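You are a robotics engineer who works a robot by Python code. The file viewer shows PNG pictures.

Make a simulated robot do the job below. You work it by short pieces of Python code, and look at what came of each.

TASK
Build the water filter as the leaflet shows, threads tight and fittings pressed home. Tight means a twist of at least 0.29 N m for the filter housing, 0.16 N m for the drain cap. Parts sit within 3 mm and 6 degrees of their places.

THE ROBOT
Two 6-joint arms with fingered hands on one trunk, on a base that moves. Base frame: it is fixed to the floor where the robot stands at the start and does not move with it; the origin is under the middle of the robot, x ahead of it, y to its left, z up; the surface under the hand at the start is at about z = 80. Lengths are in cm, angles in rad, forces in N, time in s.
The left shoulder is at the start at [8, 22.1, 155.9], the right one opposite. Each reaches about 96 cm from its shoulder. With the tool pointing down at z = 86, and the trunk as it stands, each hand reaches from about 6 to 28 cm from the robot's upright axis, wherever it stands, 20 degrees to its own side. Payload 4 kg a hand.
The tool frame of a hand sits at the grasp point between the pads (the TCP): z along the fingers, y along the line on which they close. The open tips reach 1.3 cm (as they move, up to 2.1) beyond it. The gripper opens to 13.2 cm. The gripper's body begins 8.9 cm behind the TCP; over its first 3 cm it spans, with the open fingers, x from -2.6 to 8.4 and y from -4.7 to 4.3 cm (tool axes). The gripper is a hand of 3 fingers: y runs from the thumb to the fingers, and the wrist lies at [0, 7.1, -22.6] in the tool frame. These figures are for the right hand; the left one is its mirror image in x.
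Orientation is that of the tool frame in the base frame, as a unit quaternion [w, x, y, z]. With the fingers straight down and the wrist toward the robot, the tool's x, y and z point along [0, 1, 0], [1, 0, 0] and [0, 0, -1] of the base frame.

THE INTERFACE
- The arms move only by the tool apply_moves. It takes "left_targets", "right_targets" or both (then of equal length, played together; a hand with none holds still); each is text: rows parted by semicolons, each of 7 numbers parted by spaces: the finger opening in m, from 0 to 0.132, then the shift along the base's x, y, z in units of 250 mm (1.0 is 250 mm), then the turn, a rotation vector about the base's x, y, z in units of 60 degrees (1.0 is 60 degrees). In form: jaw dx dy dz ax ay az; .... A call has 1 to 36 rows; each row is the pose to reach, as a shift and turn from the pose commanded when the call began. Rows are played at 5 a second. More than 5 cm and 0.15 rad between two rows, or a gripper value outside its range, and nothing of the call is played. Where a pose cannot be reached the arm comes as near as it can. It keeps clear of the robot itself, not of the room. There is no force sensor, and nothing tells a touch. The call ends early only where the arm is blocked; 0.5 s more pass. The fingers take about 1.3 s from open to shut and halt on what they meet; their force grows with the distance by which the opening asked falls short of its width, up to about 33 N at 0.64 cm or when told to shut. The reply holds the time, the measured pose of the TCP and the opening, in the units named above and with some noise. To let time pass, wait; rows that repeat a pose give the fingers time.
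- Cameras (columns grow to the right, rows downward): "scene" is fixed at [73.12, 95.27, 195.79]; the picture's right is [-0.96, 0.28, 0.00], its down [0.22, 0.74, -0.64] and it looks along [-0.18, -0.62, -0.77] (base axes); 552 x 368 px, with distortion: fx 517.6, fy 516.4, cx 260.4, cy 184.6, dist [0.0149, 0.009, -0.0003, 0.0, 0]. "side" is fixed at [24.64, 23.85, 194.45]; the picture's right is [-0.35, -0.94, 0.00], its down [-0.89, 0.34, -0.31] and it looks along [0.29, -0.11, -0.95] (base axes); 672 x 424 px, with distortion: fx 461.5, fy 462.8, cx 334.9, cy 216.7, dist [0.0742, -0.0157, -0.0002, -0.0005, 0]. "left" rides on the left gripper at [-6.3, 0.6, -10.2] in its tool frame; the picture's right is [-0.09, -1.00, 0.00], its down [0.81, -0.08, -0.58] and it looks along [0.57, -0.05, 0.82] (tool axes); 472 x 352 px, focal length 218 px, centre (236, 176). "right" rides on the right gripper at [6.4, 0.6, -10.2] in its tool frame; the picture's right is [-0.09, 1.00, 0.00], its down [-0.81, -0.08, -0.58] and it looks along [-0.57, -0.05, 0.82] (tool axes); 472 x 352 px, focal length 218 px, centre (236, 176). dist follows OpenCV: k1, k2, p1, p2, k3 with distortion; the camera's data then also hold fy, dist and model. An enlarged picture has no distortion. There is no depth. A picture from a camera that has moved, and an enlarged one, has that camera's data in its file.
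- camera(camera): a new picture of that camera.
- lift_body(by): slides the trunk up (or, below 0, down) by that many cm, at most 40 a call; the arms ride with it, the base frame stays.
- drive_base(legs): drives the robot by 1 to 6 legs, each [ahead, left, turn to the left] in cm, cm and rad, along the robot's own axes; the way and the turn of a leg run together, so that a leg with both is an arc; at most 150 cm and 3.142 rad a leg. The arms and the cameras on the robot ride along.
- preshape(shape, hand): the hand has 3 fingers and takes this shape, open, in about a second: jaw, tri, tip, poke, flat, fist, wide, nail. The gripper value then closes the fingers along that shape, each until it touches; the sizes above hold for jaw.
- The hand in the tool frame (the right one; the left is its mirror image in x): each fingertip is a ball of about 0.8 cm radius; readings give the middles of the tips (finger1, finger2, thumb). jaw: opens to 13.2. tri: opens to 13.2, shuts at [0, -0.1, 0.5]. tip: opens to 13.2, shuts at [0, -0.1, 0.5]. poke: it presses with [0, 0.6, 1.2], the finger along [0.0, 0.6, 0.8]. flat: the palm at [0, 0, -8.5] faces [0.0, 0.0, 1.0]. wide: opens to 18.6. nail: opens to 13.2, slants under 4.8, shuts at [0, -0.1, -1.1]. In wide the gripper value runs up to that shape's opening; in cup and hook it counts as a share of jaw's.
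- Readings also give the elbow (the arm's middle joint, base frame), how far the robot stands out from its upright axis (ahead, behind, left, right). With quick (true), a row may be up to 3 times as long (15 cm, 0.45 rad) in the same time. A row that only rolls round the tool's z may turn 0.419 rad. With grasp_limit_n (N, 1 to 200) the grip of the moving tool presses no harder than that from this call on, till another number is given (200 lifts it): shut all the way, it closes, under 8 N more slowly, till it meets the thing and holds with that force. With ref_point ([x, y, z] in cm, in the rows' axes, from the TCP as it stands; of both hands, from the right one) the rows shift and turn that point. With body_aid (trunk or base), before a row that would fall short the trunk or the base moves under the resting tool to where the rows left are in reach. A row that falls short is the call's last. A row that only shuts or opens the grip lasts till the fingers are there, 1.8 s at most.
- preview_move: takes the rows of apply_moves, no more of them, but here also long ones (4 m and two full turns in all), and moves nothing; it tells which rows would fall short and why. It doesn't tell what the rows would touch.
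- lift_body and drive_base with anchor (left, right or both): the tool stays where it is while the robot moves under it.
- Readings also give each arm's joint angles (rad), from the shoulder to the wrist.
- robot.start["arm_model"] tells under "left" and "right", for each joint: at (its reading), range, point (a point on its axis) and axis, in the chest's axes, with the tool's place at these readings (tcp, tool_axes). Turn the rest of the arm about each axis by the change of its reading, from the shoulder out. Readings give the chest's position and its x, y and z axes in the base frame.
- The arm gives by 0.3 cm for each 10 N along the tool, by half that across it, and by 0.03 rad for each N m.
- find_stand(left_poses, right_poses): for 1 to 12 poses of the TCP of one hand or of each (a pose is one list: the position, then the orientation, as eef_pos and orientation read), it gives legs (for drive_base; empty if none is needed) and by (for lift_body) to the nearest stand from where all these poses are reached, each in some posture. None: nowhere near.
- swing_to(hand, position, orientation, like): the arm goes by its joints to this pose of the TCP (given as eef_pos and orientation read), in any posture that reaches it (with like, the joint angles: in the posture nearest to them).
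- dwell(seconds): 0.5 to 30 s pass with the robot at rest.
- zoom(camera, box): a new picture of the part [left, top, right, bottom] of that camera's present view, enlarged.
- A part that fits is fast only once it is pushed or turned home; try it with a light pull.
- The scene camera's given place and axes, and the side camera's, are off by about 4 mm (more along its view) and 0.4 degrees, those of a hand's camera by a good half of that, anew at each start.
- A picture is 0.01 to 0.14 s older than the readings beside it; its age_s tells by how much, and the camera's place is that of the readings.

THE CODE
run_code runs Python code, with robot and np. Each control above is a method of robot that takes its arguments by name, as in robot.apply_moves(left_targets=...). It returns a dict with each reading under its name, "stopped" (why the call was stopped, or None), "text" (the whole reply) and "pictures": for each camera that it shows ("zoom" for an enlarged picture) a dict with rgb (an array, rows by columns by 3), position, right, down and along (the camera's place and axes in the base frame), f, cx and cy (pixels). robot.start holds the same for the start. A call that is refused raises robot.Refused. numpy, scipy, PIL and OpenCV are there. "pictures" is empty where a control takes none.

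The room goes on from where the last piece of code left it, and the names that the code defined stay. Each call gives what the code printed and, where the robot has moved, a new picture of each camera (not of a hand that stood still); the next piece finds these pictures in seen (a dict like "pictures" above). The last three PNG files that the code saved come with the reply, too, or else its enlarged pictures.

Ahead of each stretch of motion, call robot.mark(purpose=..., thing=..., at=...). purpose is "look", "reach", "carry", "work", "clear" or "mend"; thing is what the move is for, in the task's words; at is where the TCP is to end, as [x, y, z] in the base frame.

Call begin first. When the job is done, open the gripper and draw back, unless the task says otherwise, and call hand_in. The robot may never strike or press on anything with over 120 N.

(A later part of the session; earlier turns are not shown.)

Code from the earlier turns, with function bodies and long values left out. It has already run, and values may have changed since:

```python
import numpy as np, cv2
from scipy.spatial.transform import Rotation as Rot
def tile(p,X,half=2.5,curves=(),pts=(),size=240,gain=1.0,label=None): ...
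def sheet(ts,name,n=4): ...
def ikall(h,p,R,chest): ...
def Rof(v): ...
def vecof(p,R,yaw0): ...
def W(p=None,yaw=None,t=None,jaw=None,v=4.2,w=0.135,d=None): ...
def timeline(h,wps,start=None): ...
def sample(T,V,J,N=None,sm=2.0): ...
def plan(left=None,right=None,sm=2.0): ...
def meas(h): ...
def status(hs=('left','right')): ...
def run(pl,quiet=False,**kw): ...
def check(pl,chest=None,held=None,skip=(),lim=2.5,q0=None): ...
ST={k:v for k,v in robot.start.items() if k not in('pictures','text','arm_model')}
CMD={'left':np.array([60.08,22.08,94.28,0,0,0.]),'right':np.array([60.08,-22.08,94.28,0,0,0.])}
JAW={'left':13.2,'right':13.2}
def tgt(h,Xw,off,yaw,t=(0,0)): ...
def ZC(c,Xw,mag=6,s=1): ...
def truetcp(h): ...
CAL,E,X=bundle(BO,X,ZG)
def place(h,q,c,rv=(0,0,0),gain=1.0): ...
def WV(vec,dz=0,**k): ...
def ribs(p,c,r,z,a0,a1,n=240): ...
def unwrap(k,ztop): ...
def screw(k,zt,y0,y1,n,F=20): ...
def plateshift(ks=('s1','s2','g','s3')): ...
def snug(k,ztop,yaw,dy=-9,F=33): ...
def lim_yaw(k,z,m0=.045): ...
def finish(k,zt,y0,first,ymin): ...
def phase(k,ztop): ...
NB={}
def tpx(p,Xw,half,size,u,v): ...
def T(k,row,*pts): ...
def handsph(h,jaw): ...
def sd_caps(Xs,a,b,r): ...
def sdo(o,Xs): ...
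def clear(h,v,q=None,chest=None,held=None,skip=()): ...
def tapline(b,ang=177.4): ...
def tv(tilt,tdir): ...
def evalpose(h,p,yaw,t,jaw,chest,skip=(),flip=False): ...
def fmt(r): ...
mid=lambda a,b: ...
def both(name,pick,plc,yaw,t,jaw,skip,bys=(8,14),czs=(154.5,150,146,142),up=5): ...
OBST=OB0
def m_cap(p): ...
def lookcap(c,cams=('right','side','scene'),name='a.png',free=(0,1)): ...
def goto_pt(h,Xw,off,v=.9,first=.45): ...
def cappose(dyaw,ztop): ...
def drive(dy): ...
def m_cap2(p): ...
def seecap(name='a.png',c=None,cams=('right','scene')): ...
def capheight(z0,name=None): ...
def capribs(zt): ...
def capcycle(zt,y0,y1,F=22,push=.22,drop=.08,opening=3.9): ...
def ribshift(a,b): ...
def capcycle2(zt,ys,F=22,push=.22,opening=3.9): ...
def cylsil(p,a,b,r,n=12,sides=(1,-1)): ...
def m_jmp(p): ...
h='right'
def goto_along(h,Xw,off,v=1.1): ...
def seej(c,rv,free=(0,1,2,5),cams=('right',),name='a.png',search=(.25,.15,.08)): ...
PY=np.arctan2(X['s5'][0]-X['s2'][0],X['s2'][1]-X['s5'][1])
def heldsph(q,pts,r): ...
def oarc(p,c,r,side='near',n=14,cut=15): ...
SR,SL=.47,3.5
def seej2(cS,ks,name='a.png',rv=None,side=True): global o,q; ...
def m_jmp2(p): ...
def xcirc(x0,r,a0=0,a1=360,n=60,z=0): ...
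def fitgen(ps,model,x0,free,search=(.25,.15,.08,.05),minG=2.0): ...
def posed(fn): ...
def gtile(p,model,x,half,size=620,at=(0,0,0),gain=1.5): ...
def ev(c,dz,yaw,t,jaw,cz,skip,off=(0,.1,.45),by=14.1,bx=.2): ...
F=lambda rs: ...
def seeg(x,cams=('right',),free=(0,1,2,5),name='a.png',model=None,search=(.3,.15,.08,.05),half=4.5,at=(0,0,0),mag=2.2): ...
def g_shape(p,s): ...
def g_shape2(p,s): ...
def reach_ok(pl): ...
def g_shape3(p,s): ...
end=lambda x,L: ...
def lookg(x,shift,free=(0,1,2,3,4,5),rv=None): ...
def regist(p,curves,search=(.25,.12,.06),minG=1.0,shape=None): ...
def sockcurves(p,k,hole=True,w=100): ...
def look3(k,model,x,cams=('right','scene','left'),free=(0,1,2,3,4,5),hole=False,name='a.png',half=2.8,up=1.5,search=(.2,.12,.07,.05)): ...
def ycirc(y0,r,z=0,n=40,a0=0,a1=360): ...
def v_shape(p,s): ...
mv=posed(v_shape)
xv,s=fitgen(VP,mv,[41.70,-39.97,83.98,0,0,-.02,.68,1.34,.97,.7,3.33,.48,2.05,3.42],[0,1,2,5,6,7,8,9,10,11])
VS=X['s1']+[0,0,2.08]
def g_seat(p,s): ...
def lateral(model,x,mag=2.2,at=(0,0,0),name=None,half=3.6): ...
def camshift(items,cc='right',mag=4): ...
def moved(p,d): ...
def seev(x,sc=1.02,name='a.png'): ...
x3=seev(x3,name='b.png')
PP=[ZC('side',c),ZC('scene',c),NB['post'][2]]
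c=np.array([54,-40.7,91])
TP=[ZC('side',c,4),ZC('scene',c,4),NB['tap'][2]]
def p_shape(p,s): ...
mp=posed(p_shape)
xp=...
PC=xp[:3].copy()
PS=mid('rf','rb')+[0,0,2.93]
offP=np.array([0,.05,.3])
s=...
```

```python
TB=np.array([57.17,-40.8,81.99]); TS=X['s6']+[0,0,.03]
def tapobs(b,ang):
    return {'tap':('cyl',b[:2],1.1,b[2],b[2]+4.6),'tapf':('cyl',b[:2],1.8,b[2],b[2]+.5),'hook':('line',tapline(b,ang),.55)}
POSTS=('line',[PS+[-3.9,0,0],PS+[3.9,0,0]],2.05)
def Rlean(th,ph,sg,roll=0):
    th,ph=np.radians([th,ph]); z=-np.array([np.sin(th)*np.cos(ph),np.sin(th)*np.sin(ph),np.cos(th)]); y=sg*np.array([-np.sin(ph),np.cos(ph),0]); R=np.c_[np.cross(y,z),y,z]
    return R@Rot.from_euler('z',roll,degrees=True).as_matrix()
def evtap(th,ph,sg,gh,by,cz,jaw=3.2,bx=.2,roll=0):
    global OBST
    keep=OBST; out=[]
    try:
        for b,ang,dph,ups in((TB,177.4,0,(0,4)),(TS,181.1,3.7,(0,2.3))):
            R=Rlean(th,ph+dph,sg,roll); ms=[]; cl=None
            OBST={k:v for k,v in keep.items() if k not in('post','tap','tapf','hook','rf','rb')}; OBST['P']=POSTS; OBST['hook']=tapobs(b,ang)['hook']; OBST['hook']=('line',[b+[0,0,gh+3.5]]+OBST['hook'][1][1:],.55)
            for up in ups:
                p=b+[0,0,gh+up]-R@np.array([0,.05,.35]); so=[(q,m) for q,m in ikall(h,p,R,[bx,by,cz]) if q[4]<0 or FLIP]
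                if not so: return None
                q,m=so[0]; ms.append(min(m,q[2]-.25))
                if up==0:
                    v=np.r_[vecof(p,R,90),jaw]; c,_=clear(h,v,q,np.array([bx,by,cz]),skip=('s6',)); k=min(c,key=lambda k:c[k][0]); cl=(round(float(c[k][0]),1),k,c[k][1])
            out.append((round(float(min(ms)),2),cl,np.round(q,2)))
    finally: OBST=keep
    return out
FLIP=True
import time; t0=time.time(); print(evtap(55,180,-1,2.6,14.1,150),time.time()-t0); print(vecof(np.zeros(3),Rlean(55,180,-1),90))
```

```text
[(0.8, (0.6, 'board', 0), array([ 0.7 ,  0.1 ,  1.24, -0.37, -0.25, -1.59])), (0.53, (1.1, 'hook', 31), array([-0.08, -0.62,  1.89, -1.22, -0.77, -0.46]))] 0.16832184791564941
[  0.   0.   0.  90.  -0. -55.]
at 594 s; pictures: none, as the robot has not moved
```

```python
res=[]
for cz in(154.4,146):
  for sg in(1,-1):
    for th in(55,65,75,85):
      for ph in(120,135,150,165,180,195,210,225):
        for gh in(3.0,6.5,9):
            if gh>4 and th<70: continue
            r=evtap(th,ph,sg,gh,14.1,cz,jaw=3.2 if gh<4 else 2.4)
            if r: res.append((min(r[0][1][0],r[1][1][0]),min(r[0][0],r[1][0]),cz,sg,th,ph,gh,r))
res=[r for r in res if r[1]>.1]; res.sort(key=lambda r:-min(r[0],2.5)-.5*min(r[1],.4)-r[4]*.01)
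for r in res[:45]: print(r[2:7],'pick',r[7][0][0],r[7][0][1],r[7][0][2],'place',r[7][1][0],r[7][1][1],r[7][1][2])
```

```text
(154.4, 1, 75, 135, 6.5) pick 0.42 (1.7, 'hook', 0) [ 0.66  0.11  0.98  1.92 -0.62 -0.39] place 0.6 (1.7, 'hook', 0) [-0.4  -0.55  1.6   0.97  0.49  0.92]
(146, 1, 75, 135, 6.5) pick 0.97 (1.7, 'hook', 0) [ 0.66 -0.01  1.39  1.49 -0.57  0.13] place 0.49 (1.7, 'hook', 0) [-0.4  -0.66  1.93  1.38  0.4   0.46]
(146, 1, 85, 135, 6.5) pick 0.77 (1.6, 'hook', 0) [ 0.65  0.01  1.24  1.92 -0.61 -0.4 ] place 0.53 (1.6, 'hook', 0) [-0.46 -0.62  1.78  1.02  0.57  0.73]
(146, 1, 85, 150, 6.5) pick 0.7 (1.6, 'hook', 0) [ 0.81  0.08  1.17  1.7  -1.   -0.29] place 0.45 (1.6, 'hook', 0) [ 0.12 -0.68  1.81  2.34 -0.51 -0.81]
(146, 1, 85, 135, 9) pick 0.88 (1.3, 'hook', 6) [ 0.65 -0.02  1.35  1.8  -0.58 -0.26] place 0.5 (1.3, 'hook', 6) [-0.46 -0.65  1.88  1.1   0.54  0.62]
(146, 1, 85, 165, 6.5) pick 0.46 (1.3, 'hook', 32) [ 0.92  0.21  0.99  1.58 -1.35 -0.3 ] place 0.52 (1.3, 'hook', 32) [ 0.72 -0.63  1.79  1.65 -1.23 -0.35]
(146, 1, 85, 165, 9) pick 0.65 (1.3, 'hook', 8) [ 0.92  0.18  1.12  1.56 -1.35 -0.21] place 0.49 (1.3, 'hook', 8) [ 0.72 -0.66  1.88  1.62 -1.22 -0.29]
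(146, 1, 75, 150, 6.5) pick 0.89 (1.4, 'hook', 32) [ 0.81  0.05  1.32  1.46 -0.98  0.07] place 0.43 (1.4, 'hook', 32) [ 0.14 -0.72  1.95  1.86 -0.41 -0.23]
(154.4, 1, 85, 135, 9) pick 0.3 (1.3, 'hook', 6) [ 0.65  0.12  0.92  2.17 -0.71 -0.73] place 0.51 (1.3, 'hook', 6) [-0.46 -0.53  1.54 -2.3  -0.66 -2.2 ]
(154.4, 1, 75, 150, 6.5) pick 0.24 (1.4, 'hook', 32) [ 0.81  0.18  0.88  1.67 -0.97 -0.31] place 0.55 (1.4, 'hook', 32) [ 0.14 -0.6   1.62  2.24 -0.51 -0.65]
(146, 1, 85, 180, 9) pick 0.22 (1.3, 'hook', 32) [ 0.98  0.37  0.84  1.47 -1.65 -0.31] place 0.32 (1.3, 'hook', 32) [ 0.94 -0.52  1.82  1.47 -1.68 -0.22]
(154.4, -1, 75, 165, 9) pick 0.6 (1.3, 'hook', 28) [ 0.6   0.05  1.13 -1.98 -0.41  0.35] place 0.6 (1.3, 'hook', 28) [-0.5  -0.55  1.69 -1.45 -1.35  0.23]
(146, -1, 75, 165, 9) pick 1.07 (1.3, 'hook', 28) [ 0.6  -0.03  1.49 -1.31 -0.38 -0.37] place 0.51 (1.3, 'hook', 28) [-0.5  -0.64  2.   -1.4  -1.38  0.01]
(146, -1, 85, 165, 9) pick 0.63 (1.2, 'board', 32) [ 0.6  -0.02  1.36 -1.97 -0.39  0.4 ] place 0.54 (1.6, 'hook', 10) [-0.54 -0.61  1.86 -1.55 -1.42  0.25]
(146, -1, 85, 180, 9) pick 0.87 (1.2, 'board', 32) [ 0.77  0.02  1.31 -0.4   0.18 -1.24] place 0.44 (1.6, 'hook', 10) [-0.08 -0.71  1.9  -1.89 -0.76  0.43]
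(154.4, 1, 75, 120, 9) pick 0.15 (1.4, 'hook', 6) [ 0.49  0.07  1.12  2.43 -0.24 -0.74] place 0.37 (1.4, 'hook', 6) [-0.61 -0.46  1.65 -1.64 -0.86 -2.63]
(154.4, -1, 85, 165, 9) pick 0.25 (1.2, 'board', 32) [ 0.61  0.11  0.93 -2.45 -0.57  0.93] place 0.58 (1.6, 'hook', 10) [-0.54 -0.5   1.53 -1.58 -1.42  0.48]
(146, -1, 75, 180, 9) pick 0.8 (1.2, 'hook', 18) [ 0.76  0.    1.45  0.45 -0.1  -2.2 ] place 0.41 (1.2, 'hook', 18) [-0.08 -0.74  2.03 -1.58 -0.71  0.02]
(146, -1, 85, 195, 9) pick 0.35 (1.1, 'hook', 17) [ 0.9   0.13  1.17  1.92 -0.49  2.65] place 0.3 (1.1, 'hook', 17) [ 0.59 -0.69  1.89  2.48 -0.37  2.12]
(146, 1, 75, 120, 6.5) pick 0.65 (1.2, 'P', 37) [ 0.49 -0.    1.38  1.48 -0.15  0.23] place 0.16 (1.7, 'hook', 0) [-0.61 -0.53  1.87 -1.5  -0.86 -2.84]
(146, -1, 85, 210, 9) pick 0.3 (1.0, 'hook', 17) [ 0.97  0.31  0.93  1.79 -0.82  2.7 ] place 0.59 (1.0, 'hook', 17) [ 0.91 -0.57  1.84 -1.39  0.81 -0.39]
(154.4, -1, 75, 150, 9) pick 0.59 (1.1, 'hook', 27) [ 0.44  0.09  1.09 -1.68 -0.79  0.18] place 0.29 (1.1, 'hook', 27) [-0.64 -0.41  1.62 -1.29 -1.72  0.24]
(146, -1, 75, 150, 9) pick 1.05 (1.1, 'hook', 27) [ 0.44 -0.    1.46 -1.4  -0.8  -0.21] place 0.23 (1.1, 'hook', 27) [-0.64 -0.49  1.93 -1.33 -1.78  0.01]
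(146, 1, 85, 150, 9) pick 0.84 (0.9, 'hook', 7) [ 0.81  0.05  1.28  1.65 -0.99 -0.19] place 0.43 (0.9, 'hook', 7) [ 0.12 -0.72  1.9   2.26 -0.47 -0.71]
(154.4, -1, 75, 165, 6.5) pick 0.44 (0.9, 'board', 32) [ 0.6   0.1   0.99 -2.16 -0.45  0.55] place 0.64 (1.7, 'hook', 10) [-0.5  -0.51  1.59 -1.46 -1.34  0.29]
(146, -1, 75, 165, 6.5) pick 0.98 (0.9, 'board', 32) [ 0.6  -0.02  1.4  -1.5  -0.37 -0.17] place 0.54 (1.7, 'hook', 10) [-0.5  -0.62  1.91 -1.42 -1.37  0.07]
(146, -1, 75, 180, 6.5) pick 0.93 (0.9, 'board', 32) [ 0.76  0.02  1.35 -1.77  0.04  0.02] place 0.44 (1.7, 'hook', 10) [-0.08 -0.71  1.95 -1.65 -0.72  0.11]
(146, -1, 75, 210, 6.5) pick 0.21 (0.9, 'board', 32) [ 0.96  0.29  1.01  1.56 -0.74  2.79] place 0.19 (1.7, 'hook', 10) [ 0.86 -0.58  1.89  1.55 -0.72  2.82]
(146, -1, 75, 195, 6.5) pick 0.11 (0.9, 'board', 32) [ 0.88  0.13  1.23  1.55 -0.42  2.9 ] place 0.43 (1.7, 'hook', 10) [ 0.54 -0.69  1.94 -0.9   0.19 -0.88]
(154.4, 1, 65, 120, 3.0) pick 0.24 (0.9, 'board', 10) [ 0.51  0.14  0.94  2.2  -0.24 -0.42] place 0.46 (0.9, 'J45', 26) [-0.53 -0.43  1.55 -1.57 -0.72 -2.54]
(154.4, 1, 55, 120, 3.0) pick 0.57 (1.0, 'board', 10) [ 0.53  0.13  1.07  1.17 -0.28  0.7 ] place 0.22 (1.7, 'J45', 24) [-0.41 -0.47  1.69 -1.26 -0.56 -2.78]
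(154.4, 1, 55, 135, 3.0) pick 0.56 (1.0, 'board', 10) [ 0.67  0.14  1.06  1.29 -0.63  0.42] place 0.59 (0.9, 'J45', 24) [-0.17 -0.56  1.74  2.22  0.11 -0.18]
(146, 1, 55, 135, 3.0) pick 1.02 (1.0, 'board', 10) [ 0.67  0.06  1.43  0.98 -0.75  0.82] place 0.51 (0.9, 'J45', 24) [-0.17 -0.65  2.04 -0.3  -0.29  2.32]
(154.4, -1, 55, 195, 3.0) pick 0.13 (1.0, 'board', 0) [ 0.81  0.24  0.93  1.3  -0.25  2.87] place 0.57 (1.1, 'hook', 31) [ 0.34 -0.58  1.74 -1.14 -0.13 -0.8 ]
(146, 1, 65, 120, 3.0) pick 0.93 (0.9, 'board', 10) [ 0.51  0.03  1.36  0.92 -0.25  0.89] place 0.12 (0.9, 'J45', 26) [-0.53 -0.53  1.88 -1.32 -0.74 -2.88]
(154.4, -1, 55, 180, 3.0) pick 0.53 (0.8, 'hook', 31) [ 0.7   0.15  1.05 -0.79 -0.12 -1.17] place 0.58 (0.8, 'hook', 31) [-0.08 -0.57  1.74 -1.32 -0.74 -0.32]
(146, -1, 55, 180, 3.0) pick 1.01 (0.8, 'hook', 31) [ 0.7   0.07  1.41 -0.24 -0.38 -1.73] place 0.49 (0.8, 'hook', 31) [-0.08 -0.66  2.04 -1.12 -0.81 -0.61]
(154.4, 1, 75, 135, 9) pick 0.63 (0.5, 'hook', 7) [ 0.66  0.06  1.12  1.79 -0.59 -0.22] place 0.57 (0.5, 'hook', 7) [-0.4  -0.58  1.71  1.07  0.46  0.8 ]
(154.4, -1, 55, 165, 3.0) pick 0.58 (0.8, 'hook', 30) [ 0.57  0.13  1.08 -1.27 -0.46 -0.52] place 0.65 (0.7, 'J45', 3) [-0.37 -0.5   1.71 -1.19 -1.24 -0.17]
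(146, 1, 75, 135, 9) pick 1.08 (0.5, 'hook', 7) [ 0.66 -0.03  1.49  1.37 -0.58  0.27] place 0.47 (0.5, 'hook', 7) [-0.4  -0.68  2.01  1.53  0.4   0.3 ]
(146, -1, 55, 165, 3.0) pick 1.03 (0.8, 'hook', 30) [ 0.57  0.05  1.44 -0.85 -0.6  -1.01] place 0.56 (0.7, 'J45', 3) [-0.37 -0.58  2.01 -1.13 -1.32 -0.39]
(146, 1, 75, 180, 9) pick 0.37 (0.4, 'hook', 32) [ 0.97  0.33  1.03  1.35 -1.64 -0.06] place 0.36 (0.4, 'hook', 32) [ 0.91 -0.55  1.96  1.35 -1.65 -0.01]
(154.4, 1, 65, 135, 3.0) pick 0.36 (0.9, 'board', 10) [ 0.66  0.14  0.94  1.69 -0.59 -0.09] place 0.61 (0.4, 'J45', 24) [-0.3  -0.54  1.61  1.04  0.3   0.93]
(146, 1, 65, 150, 3.0) pick 0.85 (0.3, 'hook', 32) [ 0.8   0.09  1.28  1.3  -0.99  0.27] place 0.46 (0.3, 'J45', 24) [ 0.18 -0.69  1.95  1.45 -0.45  0.26]
(146, 1, 75, 165, 9) pick 0.66 (0.2, 'hook', 8) [ 0.91  0.15  1.27  1.4  -1.34  0.07] place 0.47 (0.2, 'hook', 8) [ 0.69 -0.68  2.02  1.45 -1.18 -0.01]
at 594 s; pictures: none, as the robot has not moved
```

```python
TPo=np.array([22.,-12.]); 
for y in np.arange(84,96,2.): print(y,'%.1f'%np.degrees(Rof([0,0,0,y,*TPo])[:,1]@[np.cos(xp[5]),np.sin(xp[5]),0]),end=' | ')
from scipy.optimize import brentq
YP=brentq(lambda y:Rof([0,0,0,y,*TPo])[:,1]@[np.cos(xp[5]),np.sin(xp[5]),0],80,100); print(YP)
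Rp=Rof([0,0,0,YP,*TPo]); print(Rp)
offP=np.array([0,.05,.3]); pg=tgt(h,PC,offP,YP,TPo); ph=pg-Rp[:,2]*5.0
c0=CMD[h].copy(); c0[2]-=.15; st=np.r_[c0,2.9]; z0=Rof(c0)[:,2]
wps=[W(c0[:3]-z0*2.2,t=c0[4:6]+[0,-2],v=1.6),W(c0[:3]+[-1.6,0,4.4],-22,(-6,-17),v=2.4),W([36.5,8,93],-2,(-2,-23)),W([37,-12,94],35,(5,-19),jaw=5.4),W([38.5,-34,93.5],70,(14,-15)),W(ph+[-2.5,1,1.6],YP-3,TPo+[-2,-1],v=3.5),W(ph,YP,TPo,v=2)]
pl={h:sample(*timeline(h,wps,st))}; check(pl,lim=3.2); print(reach_ok(pl)); print([round(min(clear(h,v)[0][k][0] for k in('V','J23','J45')),2) for v in pl[h][:14]])
```

```text
84.0 2.5 | 86.0 0.6 | 88.0 -1.4 | 90.0 -3.4 | 92.0 -5.3 | 94.0 -7.3 | 86.57160426115463
[[-0.98  0.02  0.2 ]
 [ 0.09  0.92  0.37]
 [-0.18  0.38 -0.91]]
right rows 24 ikerr 0.00 margin -0.00 (row 8 joint 4) maxdq 0.28 qend [ 0.92  0.53  0.81 -0.09 -1.01 -2.33] {'plate': (2.3, 0, 20), 's1': (1.3, 0, 20), 'post': (2.4, 19, 20), 'H3': (2.8, 10, 14), 'H2': (2.9, 7, 14), 'H1': (1.0, 0, 4), 'H1c': (2.8, 0, 0), 'dr': (3.0, 0, 0), 'J23': (2.7, 0, 10), 'V': (0.2, 0, 20)}
arm-arm 18.7
True
[np.float64(0.24), np.float64(0.44), np.float64(1.66), np.float64(2.72), np.float64(3.32), np.float64(3.65), np.float64(4.36), np.float64(4.72), np.float64(4.59), np.float64(4.68), np.float64(4.84), np.float64(6.15), np.float64(8.74), np.float64(11.98)]
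at 594 s; pictures: scene, side
```

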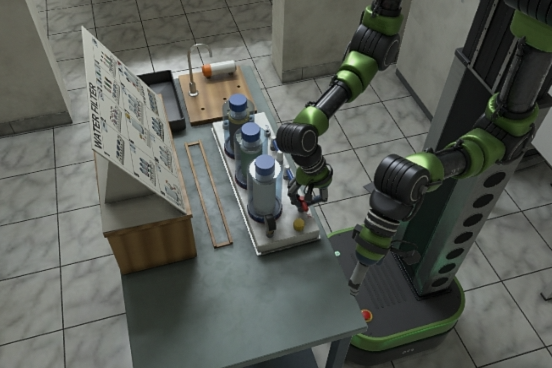

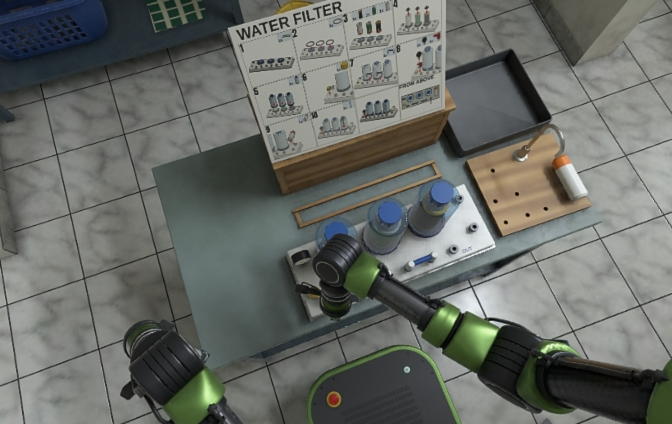

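```python
wps=[W(c0[:3]-z0*2.2,t=c0[4:6]+[0,-2],v=1.6),W(c0[:3]+[-1.6,0,4.4],-22,(-6,-17),v=2.4),W([36.5,8,92.6],-2,(-2,-26)),W([37,-12,93],35,(3,-25),jaw=5.4),W([38.5,-34,93.3],70,(14,-16)),W(ph+[-2.5,1,1.6],YP-3,TPo+[-2,-1],v=3.5),W(ph,YP,TPo,v=2)]
pl={h:sample(*timeline(h,wps,st))}; check(pl,lim=3.2); assert reach_ok(pl)
robot.mark(purpose='clear',thing='valve',at=list(np.round(c0[:3]+[-1.6,0,4.4],1)))
run({h:np.array([st])},quiet=True)
robot.mark(purpose='reach',thing='post filter',at=list(np.round(pg,1)))
run(pl)
d,o=lateral(mp,xp,mag=1.6,name='a.png',half=7)
ps=[ZC('scene',VS),ZC('side',VS)]; xs,s=fitgen(ps,mv,np.r_[VS,0,0,PY,xv[6:]],[0,1,2,3,4,5]); print('valve',xs[:3]-VS,np.degrees(xs[3:6]-[0,0,PY]),s)
sheet([gtile(p,mv,xs,4,at=(0,1,-1)) for p in ps],'b.png',2)
```

```text
right rows 24 ikerr 0.00 margin 0.10 (row 7 joint 4) maxdq 0.27 qend [ 0.92  0.53  0.81 -0.09 -1.01 -2.33] {'plate': (2.3, 0, 20), 's1': (1.3, 0, 20), 'post': (2.3, 19, 20), 'H1': (1.0, 0, 4), 'H1c': (2.8, 0, 0), 'dr': (3.0, 0, 0), 'J23': (2.7, 0, 10), 'V': (0.2, 0, 20)}
arm-arm 18.7
right cmd [ 45.49 -49.56  89.67  86.57  22.   -12.  ] err [ 0.07  0.17  0.07  0.02 -0.06  0.02] grip 5.35 q [ 0.92  0.51  0.86 -0.09 -1.03 -2.33]
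t 601.5 chest [0.19, 13.89, 154.62]
seen shift [ 0.07 -0.06  0.05] 0.92 in tool [ 0.01 -0.05  5.19] by cmd [-0.    0.05  5.3 ]
valve [-0.02  0.01 -0.01] [ 0.63  0.32 -0.12] 0.93
at 601 s; pictures: scene, right, side, a.png, b.png
```

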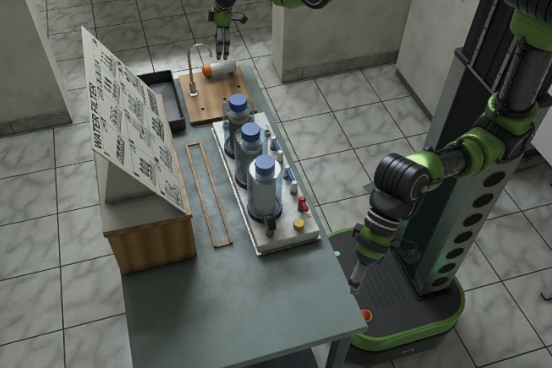

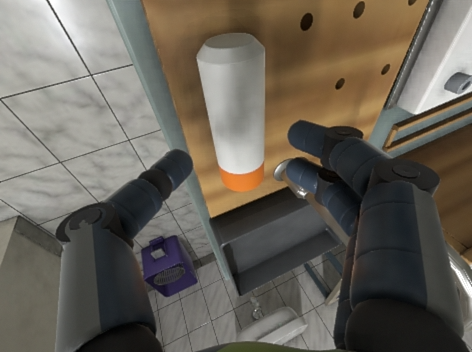

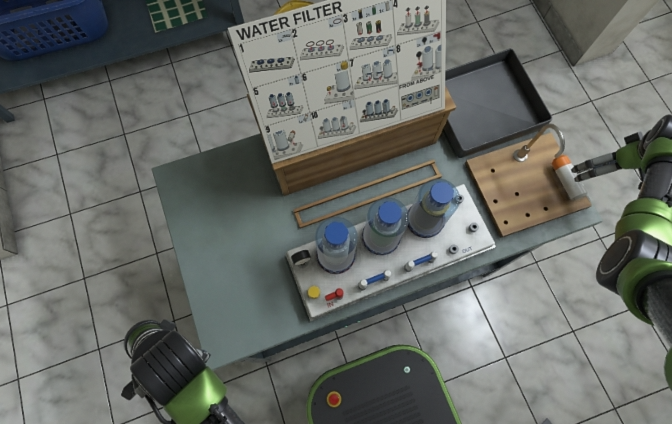

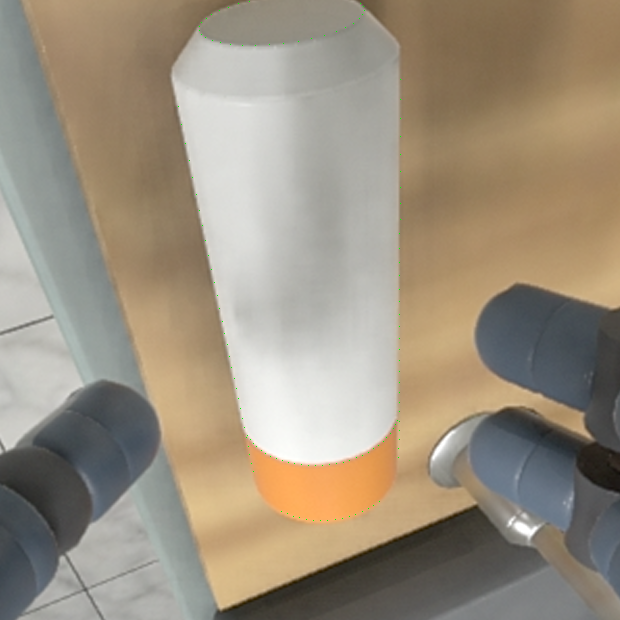

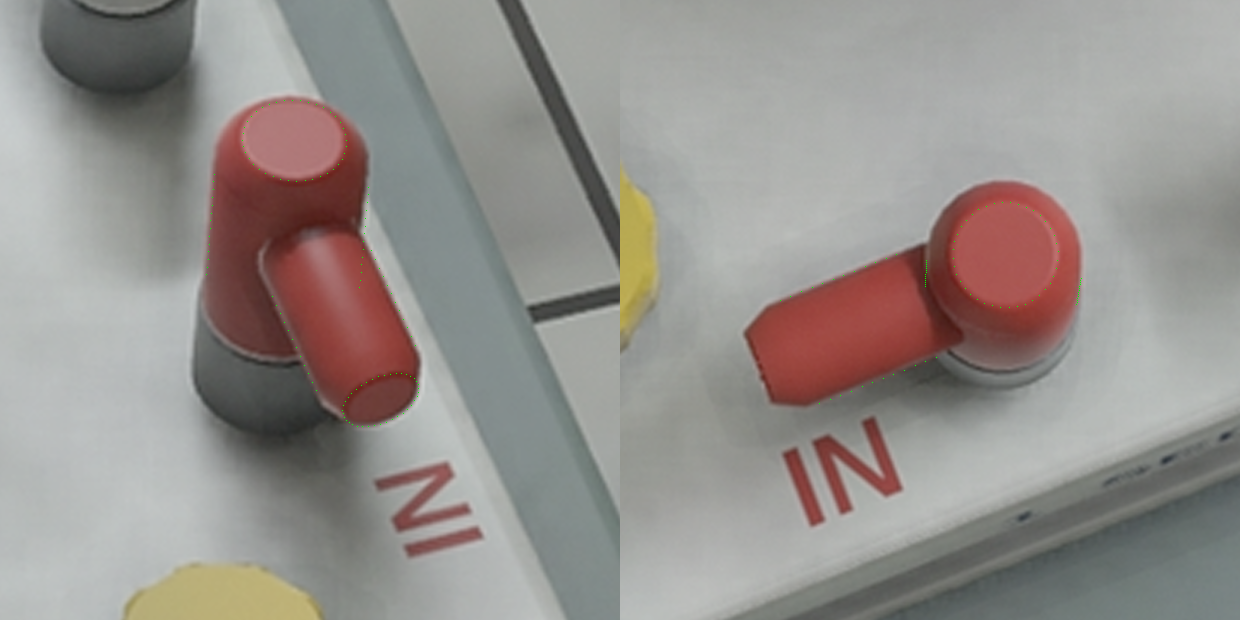

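```python
offP=np.array([0,.08,.38])
goto_along(h,PC+d,offP,v=1.3)
d,o=lateral(mp,xp,mag=1.4,name='b.png',half=7)
dd=Rof(CMD[h])@np.clip(o-offP,-.2,.2); v=CMD[h].copy(); v[:3]+=dd; print(dd)
run({h:np.array([np.r_[v,JAW[h]],np.r_[v,0]])},quiet=True,grasp_limit_n=28)
x1,o=seeg(xp,cams=('side','scene'),model=mp,half=7,free=(0,1,2,3,4,5)); print(x1[:3]-PC); status(); print(ST['right_fingertips'])
```

```text
seen shift [ 0.06 -0.07  0.04] 0.95 in tool [-0.11  0.19  0.52] by cmd [-0.01  0.18  0.49]
[ 0.14  0.15 -0.06]
pose [ 46.53 -47.69  84.89] [ 1.4   0.28 -1.36] 0.92 in tool [0.17 0.   0.28] tcp-cmd [ 0.06 -0.07 -0.02]
[-0.03 -0.15  0.01]
left cmd [  38.07   50.11  104.   -139.1     0.      0.  ] err [-0.01 -0.27 -0.2  -0.19  0.    0.  ] grip 7.24 q [ 0.36 -0.29  2.23 -0.23 -1.28 -2.8 ]
right cmd [ 46.59 -47.75  85.19  86.57  22.   -12.  ] err [-0.02 -0.07 -0.05  0.14  0.07  0.16] grip 3.55 q [ 0.88  0.57  0.61 -0.11 -0.84 -2.27]
t 604.8 chest [0.22, 13.86, 154.62]
[[1.2, 2.45, 0.47], [-1.16, 2.38, 0.53], [0.01, -2.54, 0.31]]
at 605 s; pictures: scene, right, side, b.png, a.png
```

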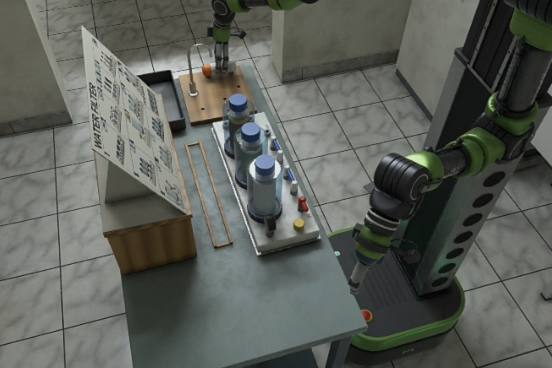

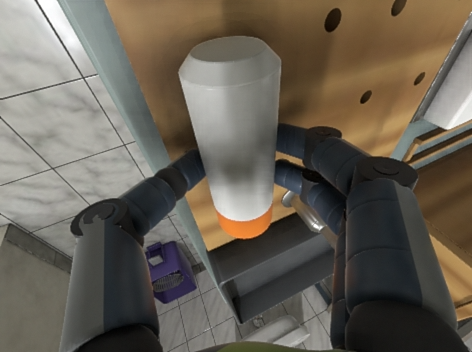

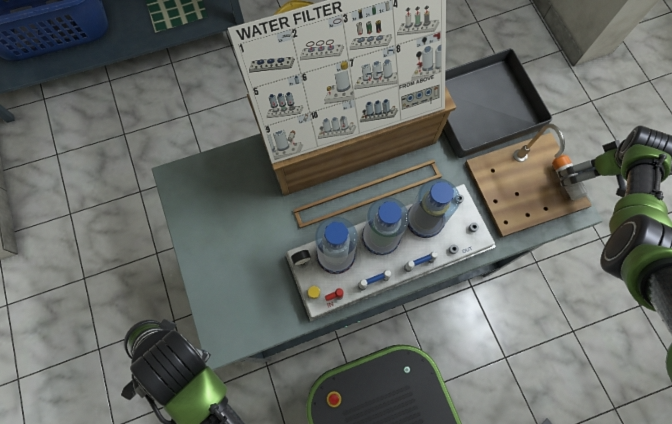

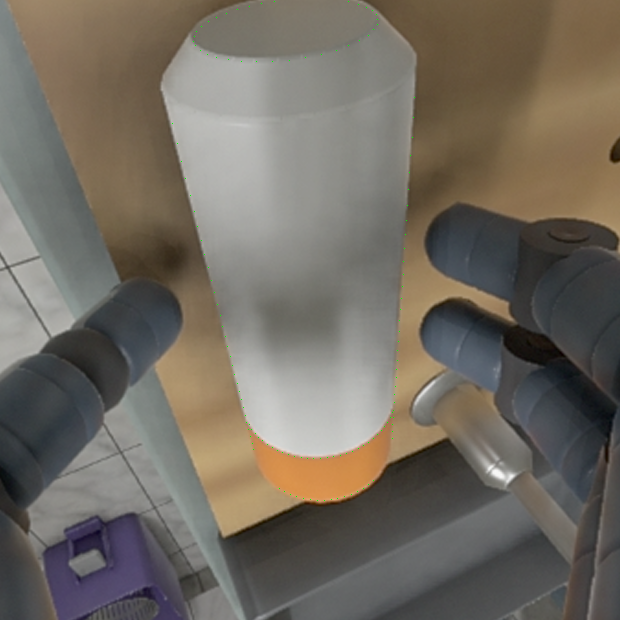

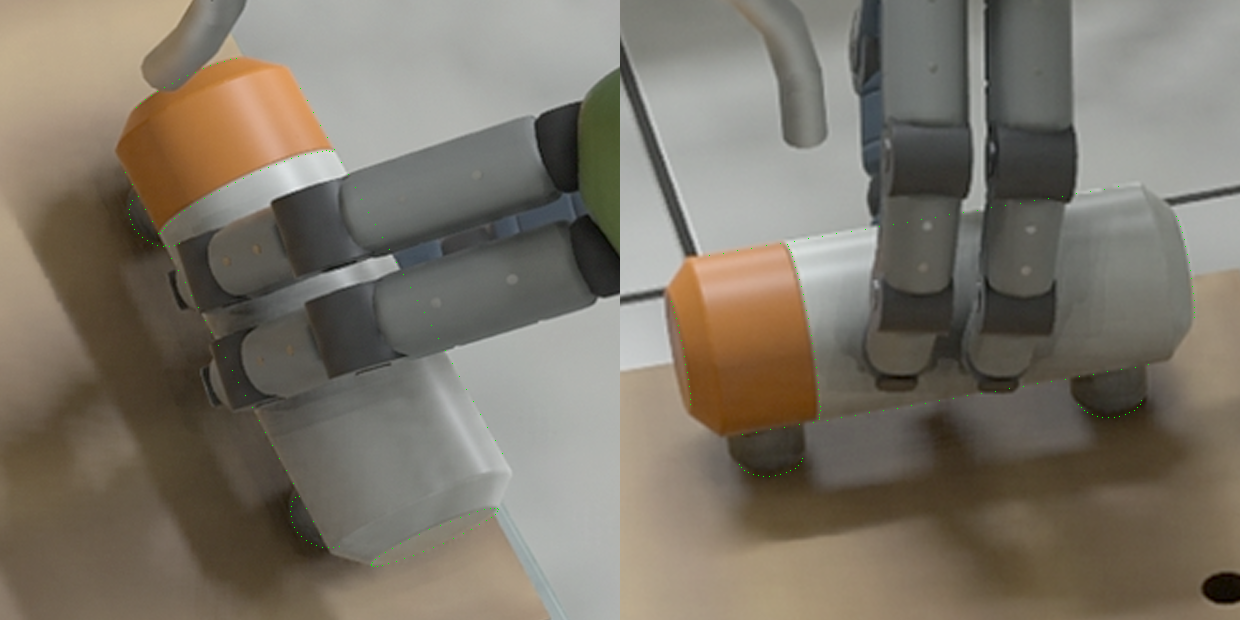

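```python
OBST.pop('post',None)
HP=heldsph(x1[:6],[[x,0,0] for x in(-3.9,-2,0,2,3.9)]+[[s*4,0,z] for s in(1,-1) for z in(-2.2,-3.8)],np.array([2.05]*5+[.85,.5]*2))
qq=x1[:6].copy(); qq[:3]-=truetcp(h)-CMD[h][:3]
PYP=np.arctan2(*(X['rb']-X['rf'])[[1,0]]); print(np.degrees(PYP))
vh=place(h,qq,PS+[0,0,2.45],(0,0,PY)); print(vh); c0=CMD[h].copy()
wps=[W(d=[0,.03,.8],v=.7),W(d=[0,0,1.3],v=1.1),W(c0[:3]+[-1,0,4.0],v=2.2),W([42.5,-41,90.8],v=3.2),W([42.8,-31,92],vh[3],v=3.4),W(vh[:3]+[-.8,-2.5,.9],vh[3],vh[4:6],v=2.8),WV(vh,v=1.4)]
pl=plan(right=wps); check(pl,held=HP,lim=3); print(reach_ok(pl))
```

```text
1.0880650885942333
[ 47.21 -19.74  91.22  89.26  21.13 -11.31]
right rows 17 ikerr 0.00 margin 0.53 (row 0 joint 2) maxdq 0.17 qend [ 0.36 -0.02  1.62 -0.26 -1.33 -1.82] {'table': (0.7, 0, 44), 'plate': (2.6, 16, 46), 'board': (-1.3, 0, 44), 'rb': (1.0, 16, 44), 'rf': (1.0, 16, 46)}
arm-arm 29.7
True
at 605 s; pictures: scene, side
```

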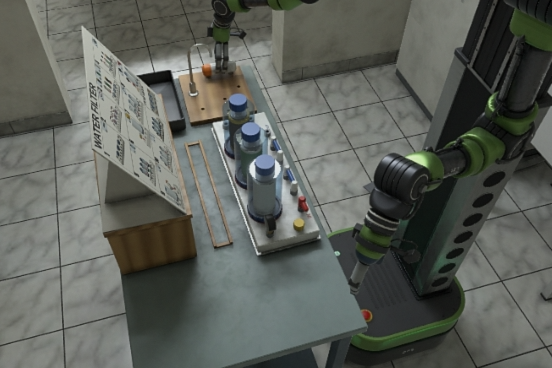

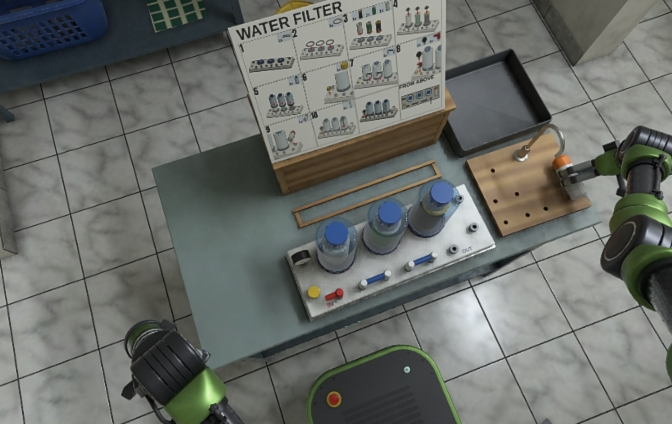

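```python
p2={h:pl[h].copy()}; p2[h][:,6]=3.6; check(p2,held=HP,lim=3.5)
cl=[min(clear(h,v,held=HP)[0][k][0] for k in('H3','hook','H3k')) for v in p2[h]]; print(np.round(cl,1)); assert min(cl)>1.4
robot.mark(purpose='carry',thing='post filter',at=list(np.round(vh[:3]-[0,0,2.4],1)))
run(pl)
c=PS+[0,0,2.45]; x2=np.r_[c,0,0,PY,xp[6:]]
ps=[ZC('scene',c-[0,0,2]),ZC('side',c-[0,0,2]),ZC('right',c,1.4)]
sheet([tile(p,c-[0,0,2],7,curves=mp(p,x2)+sockcurves(p,'rf')+sockcurves(p,'rb'),size=620,gain=1.4) for p in ps],'a.png',3)
```

```text
right rows 17 ikerr 0.00 margin 0.53 (row 0 joint 2) maxdq 0.17 qend [ 0.36 -0.02  1.62 -0.26 -1.33 -1.82] {'table': (0.7, 0, 44), 'plate': (2.6, 16, 46), 'board': (-1.3, 0, 44), 'rb': (1.0, 16, 44), 'rf': (1.0, 16, 46), 'H3': (1.6, 16, 14)}
arm-arm 29.7
[5.9 5.6 5.  4.5 3.9 4.1 3.7 3.9 5.4 7.1 7.7 8.3 6.4 4.2 2.8 1.8 1.6]
right cmd [ 47.21 -19.74  91.22  89.26  21.13 -11.31] err [0.11 0.05 0.15 0.03 0.04 0.21] grip 3.55 q [ 0.36 -0.02  1.64 -0.26 -1.35 -1.83]
t 609.1 chest [0.23, 14.04, 154.51]
at 609 s; pictures: scene, right, side, a.png
```

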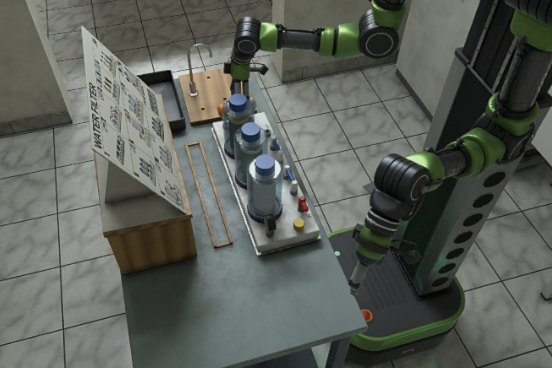

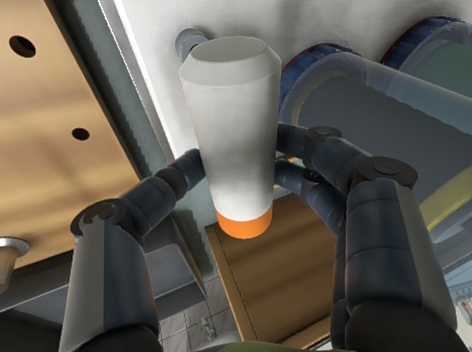

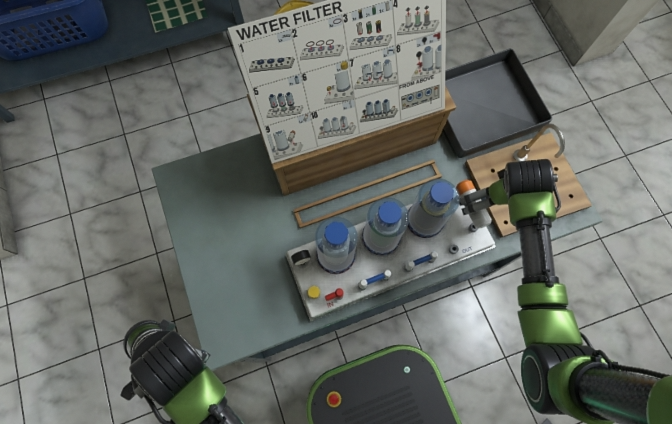

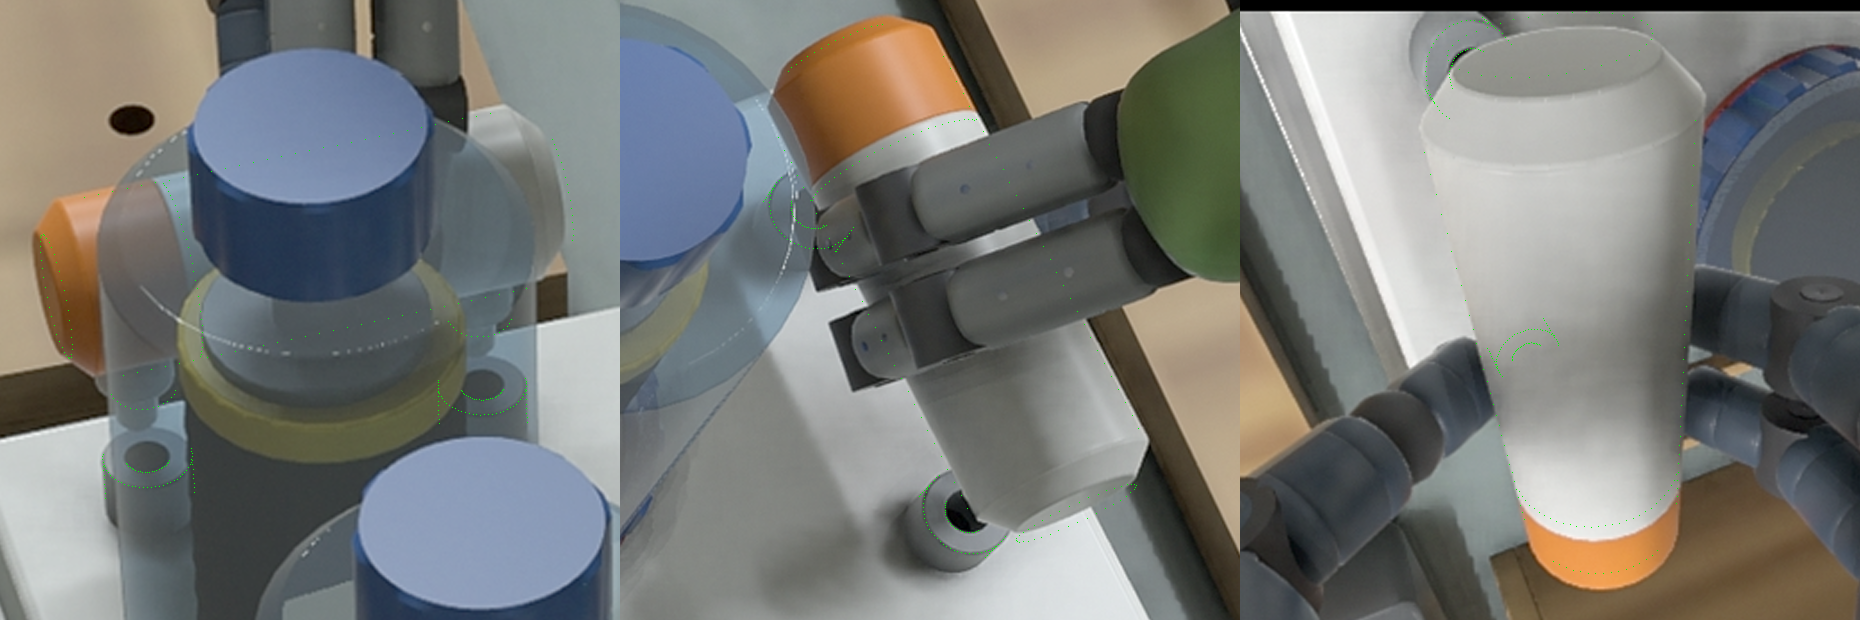

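```python
ZP=4.25; PSTEM=True
def p_shape2(p,s):
    r,xb,xe,re,xc,rf,zf,xf=s[:8]; cp=p['position']; D=np.linalg.norm(cp); a=np.degrees(np.arctan2(cp[2],cp[1])); w=np.degrees(np.arccos(r/np.hypot(cp[1],cp[2])))
    o=cylsil(p,[-4.9,0,0],[-2.6,0,0],r,12)+cylsil(p,[2.6,0,0],[4.9,0,0],r,12)+[xcirc(xb,r,a-w+12,a+w-12,30)]
    for sg in(1,-1):
        if cp[0]*sg>xe+.1*D: o.append(xcirc(sg*xe,re,n=40))
        elif cp[0]*sg>-.4*D: o.append(xcirc(sg*xe,re,a-55,a+55,16))
    if cp[1]>100:
        for sg in(1,-1):
            o+=[oarc(p,[sg*4,0,-2.92],.85,n=14,cut=15)]
            if PSTEM: o+=[oarc(p,[sg*4,0,-ZP],SR-.05,n=18,cut=15)]+cylsil(p,[sg*4,0,-3.7],[sg*4,0,-4.1],SR,6)
    return o
mp2=posed(p_shape2)
def seep(x,name='a.png',search=(.35,.2,.1,.06,.05),cams=('scene','side')):
    c=x[:3]; ps=[ZC(cc,c-[0,0,1.5]) for cc in cams]
    x,s=fitgen(ps,mp2,x,[0,1,2,3,4,5],search=search,minG=.8); R=Rot.from_rotvec(x[3:6])
    print('centre',x[:3]-PS,'rot',np.degrees(x[3:6]-[0,0,PY]),s,'ends',x[:3]+R.apply([-4,0,-ZP])-X['rf'],x[:3]+R.apply([4,0,-ZP])-X['rb'],'tcp-cmd',meas(h)[:3]-CMD[h][:3])
    cv=lambda p:mp2(p,x)+sockcurves(p,'rf')+sockcurves(p,'rb')
    sheet([tile(ps[0],X[k]+[0,0,1.2],2.2,curves=cv(ps[0]),size=520,gain=1.7) for k in('rb','rf')]+[tile(ps[1],c-[0,0,1.5],7,curves=cv(ps[1]),size=520,gain=1.3)],name,3); return x
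x2[:3]+=[.15,0,.1]; x3=seep(x2)
```

```text
centre [ 0.15 -0.05  2.55] rot [0.54 0.07 0.02] 0.91 ends [ 0.14 -0.01  1.23] [ 0.15 -0.    1.22] tcp-cmd [0.11 0.05 0.15]
at 609 s; pictures: a.png
```

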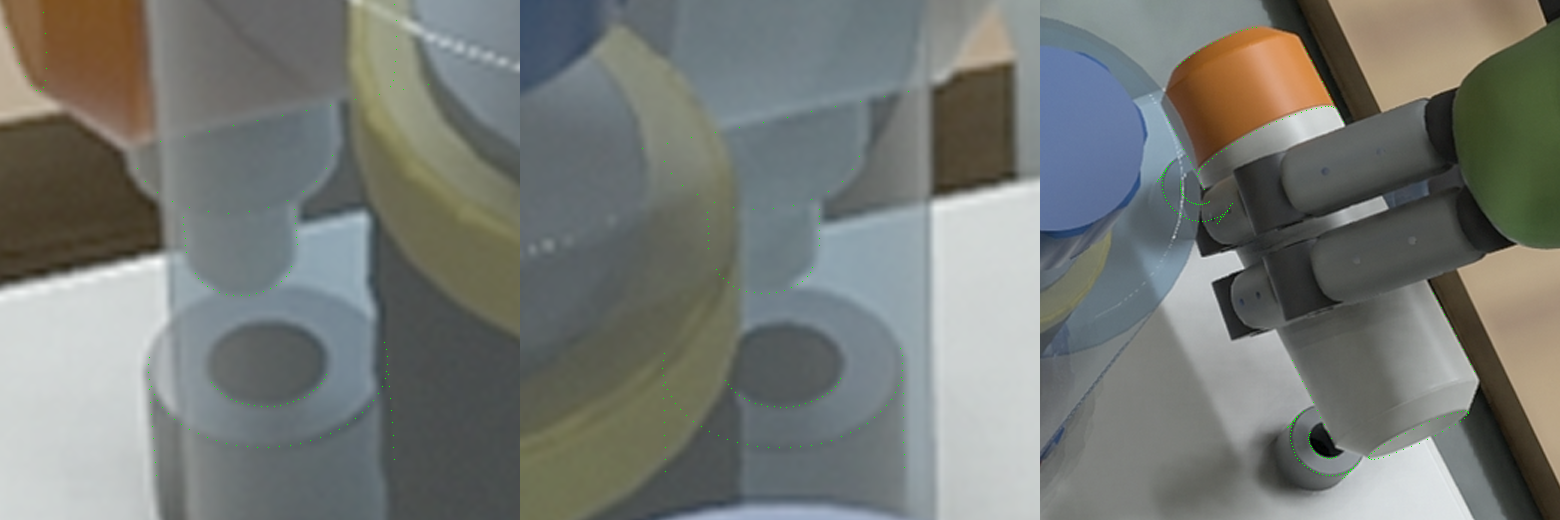

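```python
v=place(h,x3[:6],PS+[0,0,1.65],(0,0,PY)); pl=plan(right=[WV(v,.35,v=.6,w=.05),WV(v,v=.5)],sm=1); run(pl)
x3=seep(np.r_[PS+[0,0,1.65],0,0,PY,xp[6:]],search=(.25,.12,.06,.05))
```

```text
right cmd [ 47.06 -19.69  90.32  89.31  20.59 -11.37] err [ 0.07 -0.03  0.06 -0.13  0.22  0.61] grip 3.55 q [ 0.36 -0.03  1.61 -0.27 -1.32 -1.82]
t 610.1 chest [0.23, 14.04, 154.51]
centre [-0.04 -0.02  1.62] rot [ 0.45  0.33 -0.  ] 0.94 ends [-0.08  0.01  0.32] [-0.06  0.02  0.27] tcp-cmd [ 0.07 -0.03  0.06]
at 610 s; pictures: scene, right, side, a.png
```

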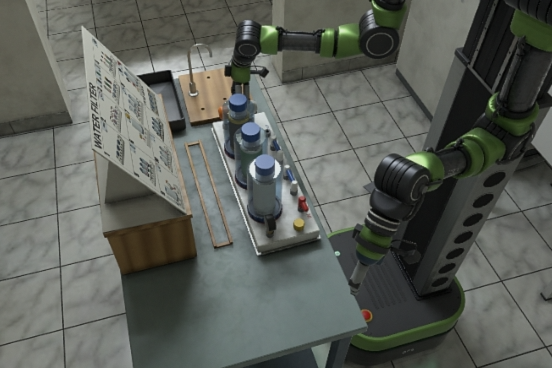

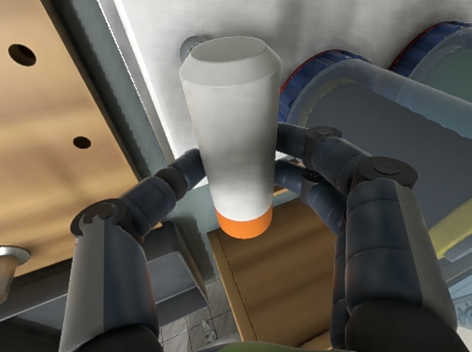

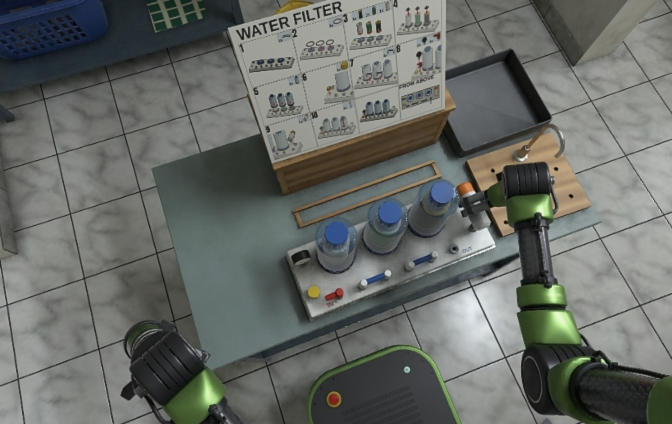

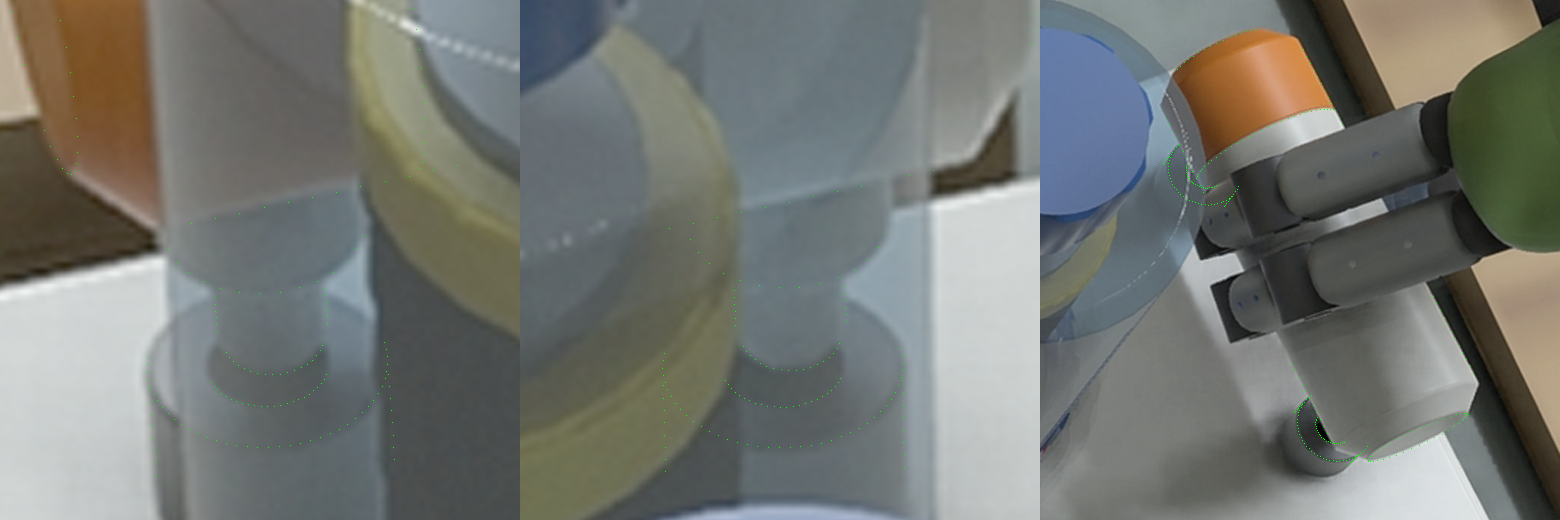

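```python
robot.mark(purpose='work',thing='post filter',at=list(np.round(CMD[h][:3]-[0,0,1.62],1)))
run(plan(right=[W(d=[.06,-.01,-.22],v=.3),W(d=[0,0,-.62],v=.4)],sm=1)); PSTEM=False
x3[:3]+=[.06,0,-.84]; x3=seep(x3,search=(.2,.12,.06,.05))
```

```text
right cmd [ 47.12 -19.7   89.48  89.31  20.59 -11.37] err [-0.02  0.01  0.13 -0.13  0.22  0.61] grip 3.55 q [ 0.36 -0.02  1.59 -0.27 -1.3  -1.81]
t 611.2 chest [0.23, 14.04, 154.51]
centre [ 0.01 -0.03  0.81] rot [ 4.73  0.55 -0.13] 0.89 ends [-0.04  0.33 -0.46] [-0.02  0.32 -0.53] tcp-cmd [-0.02  0.01  0.13]
at 611 s; pictures: scene, right, side, a.png
```

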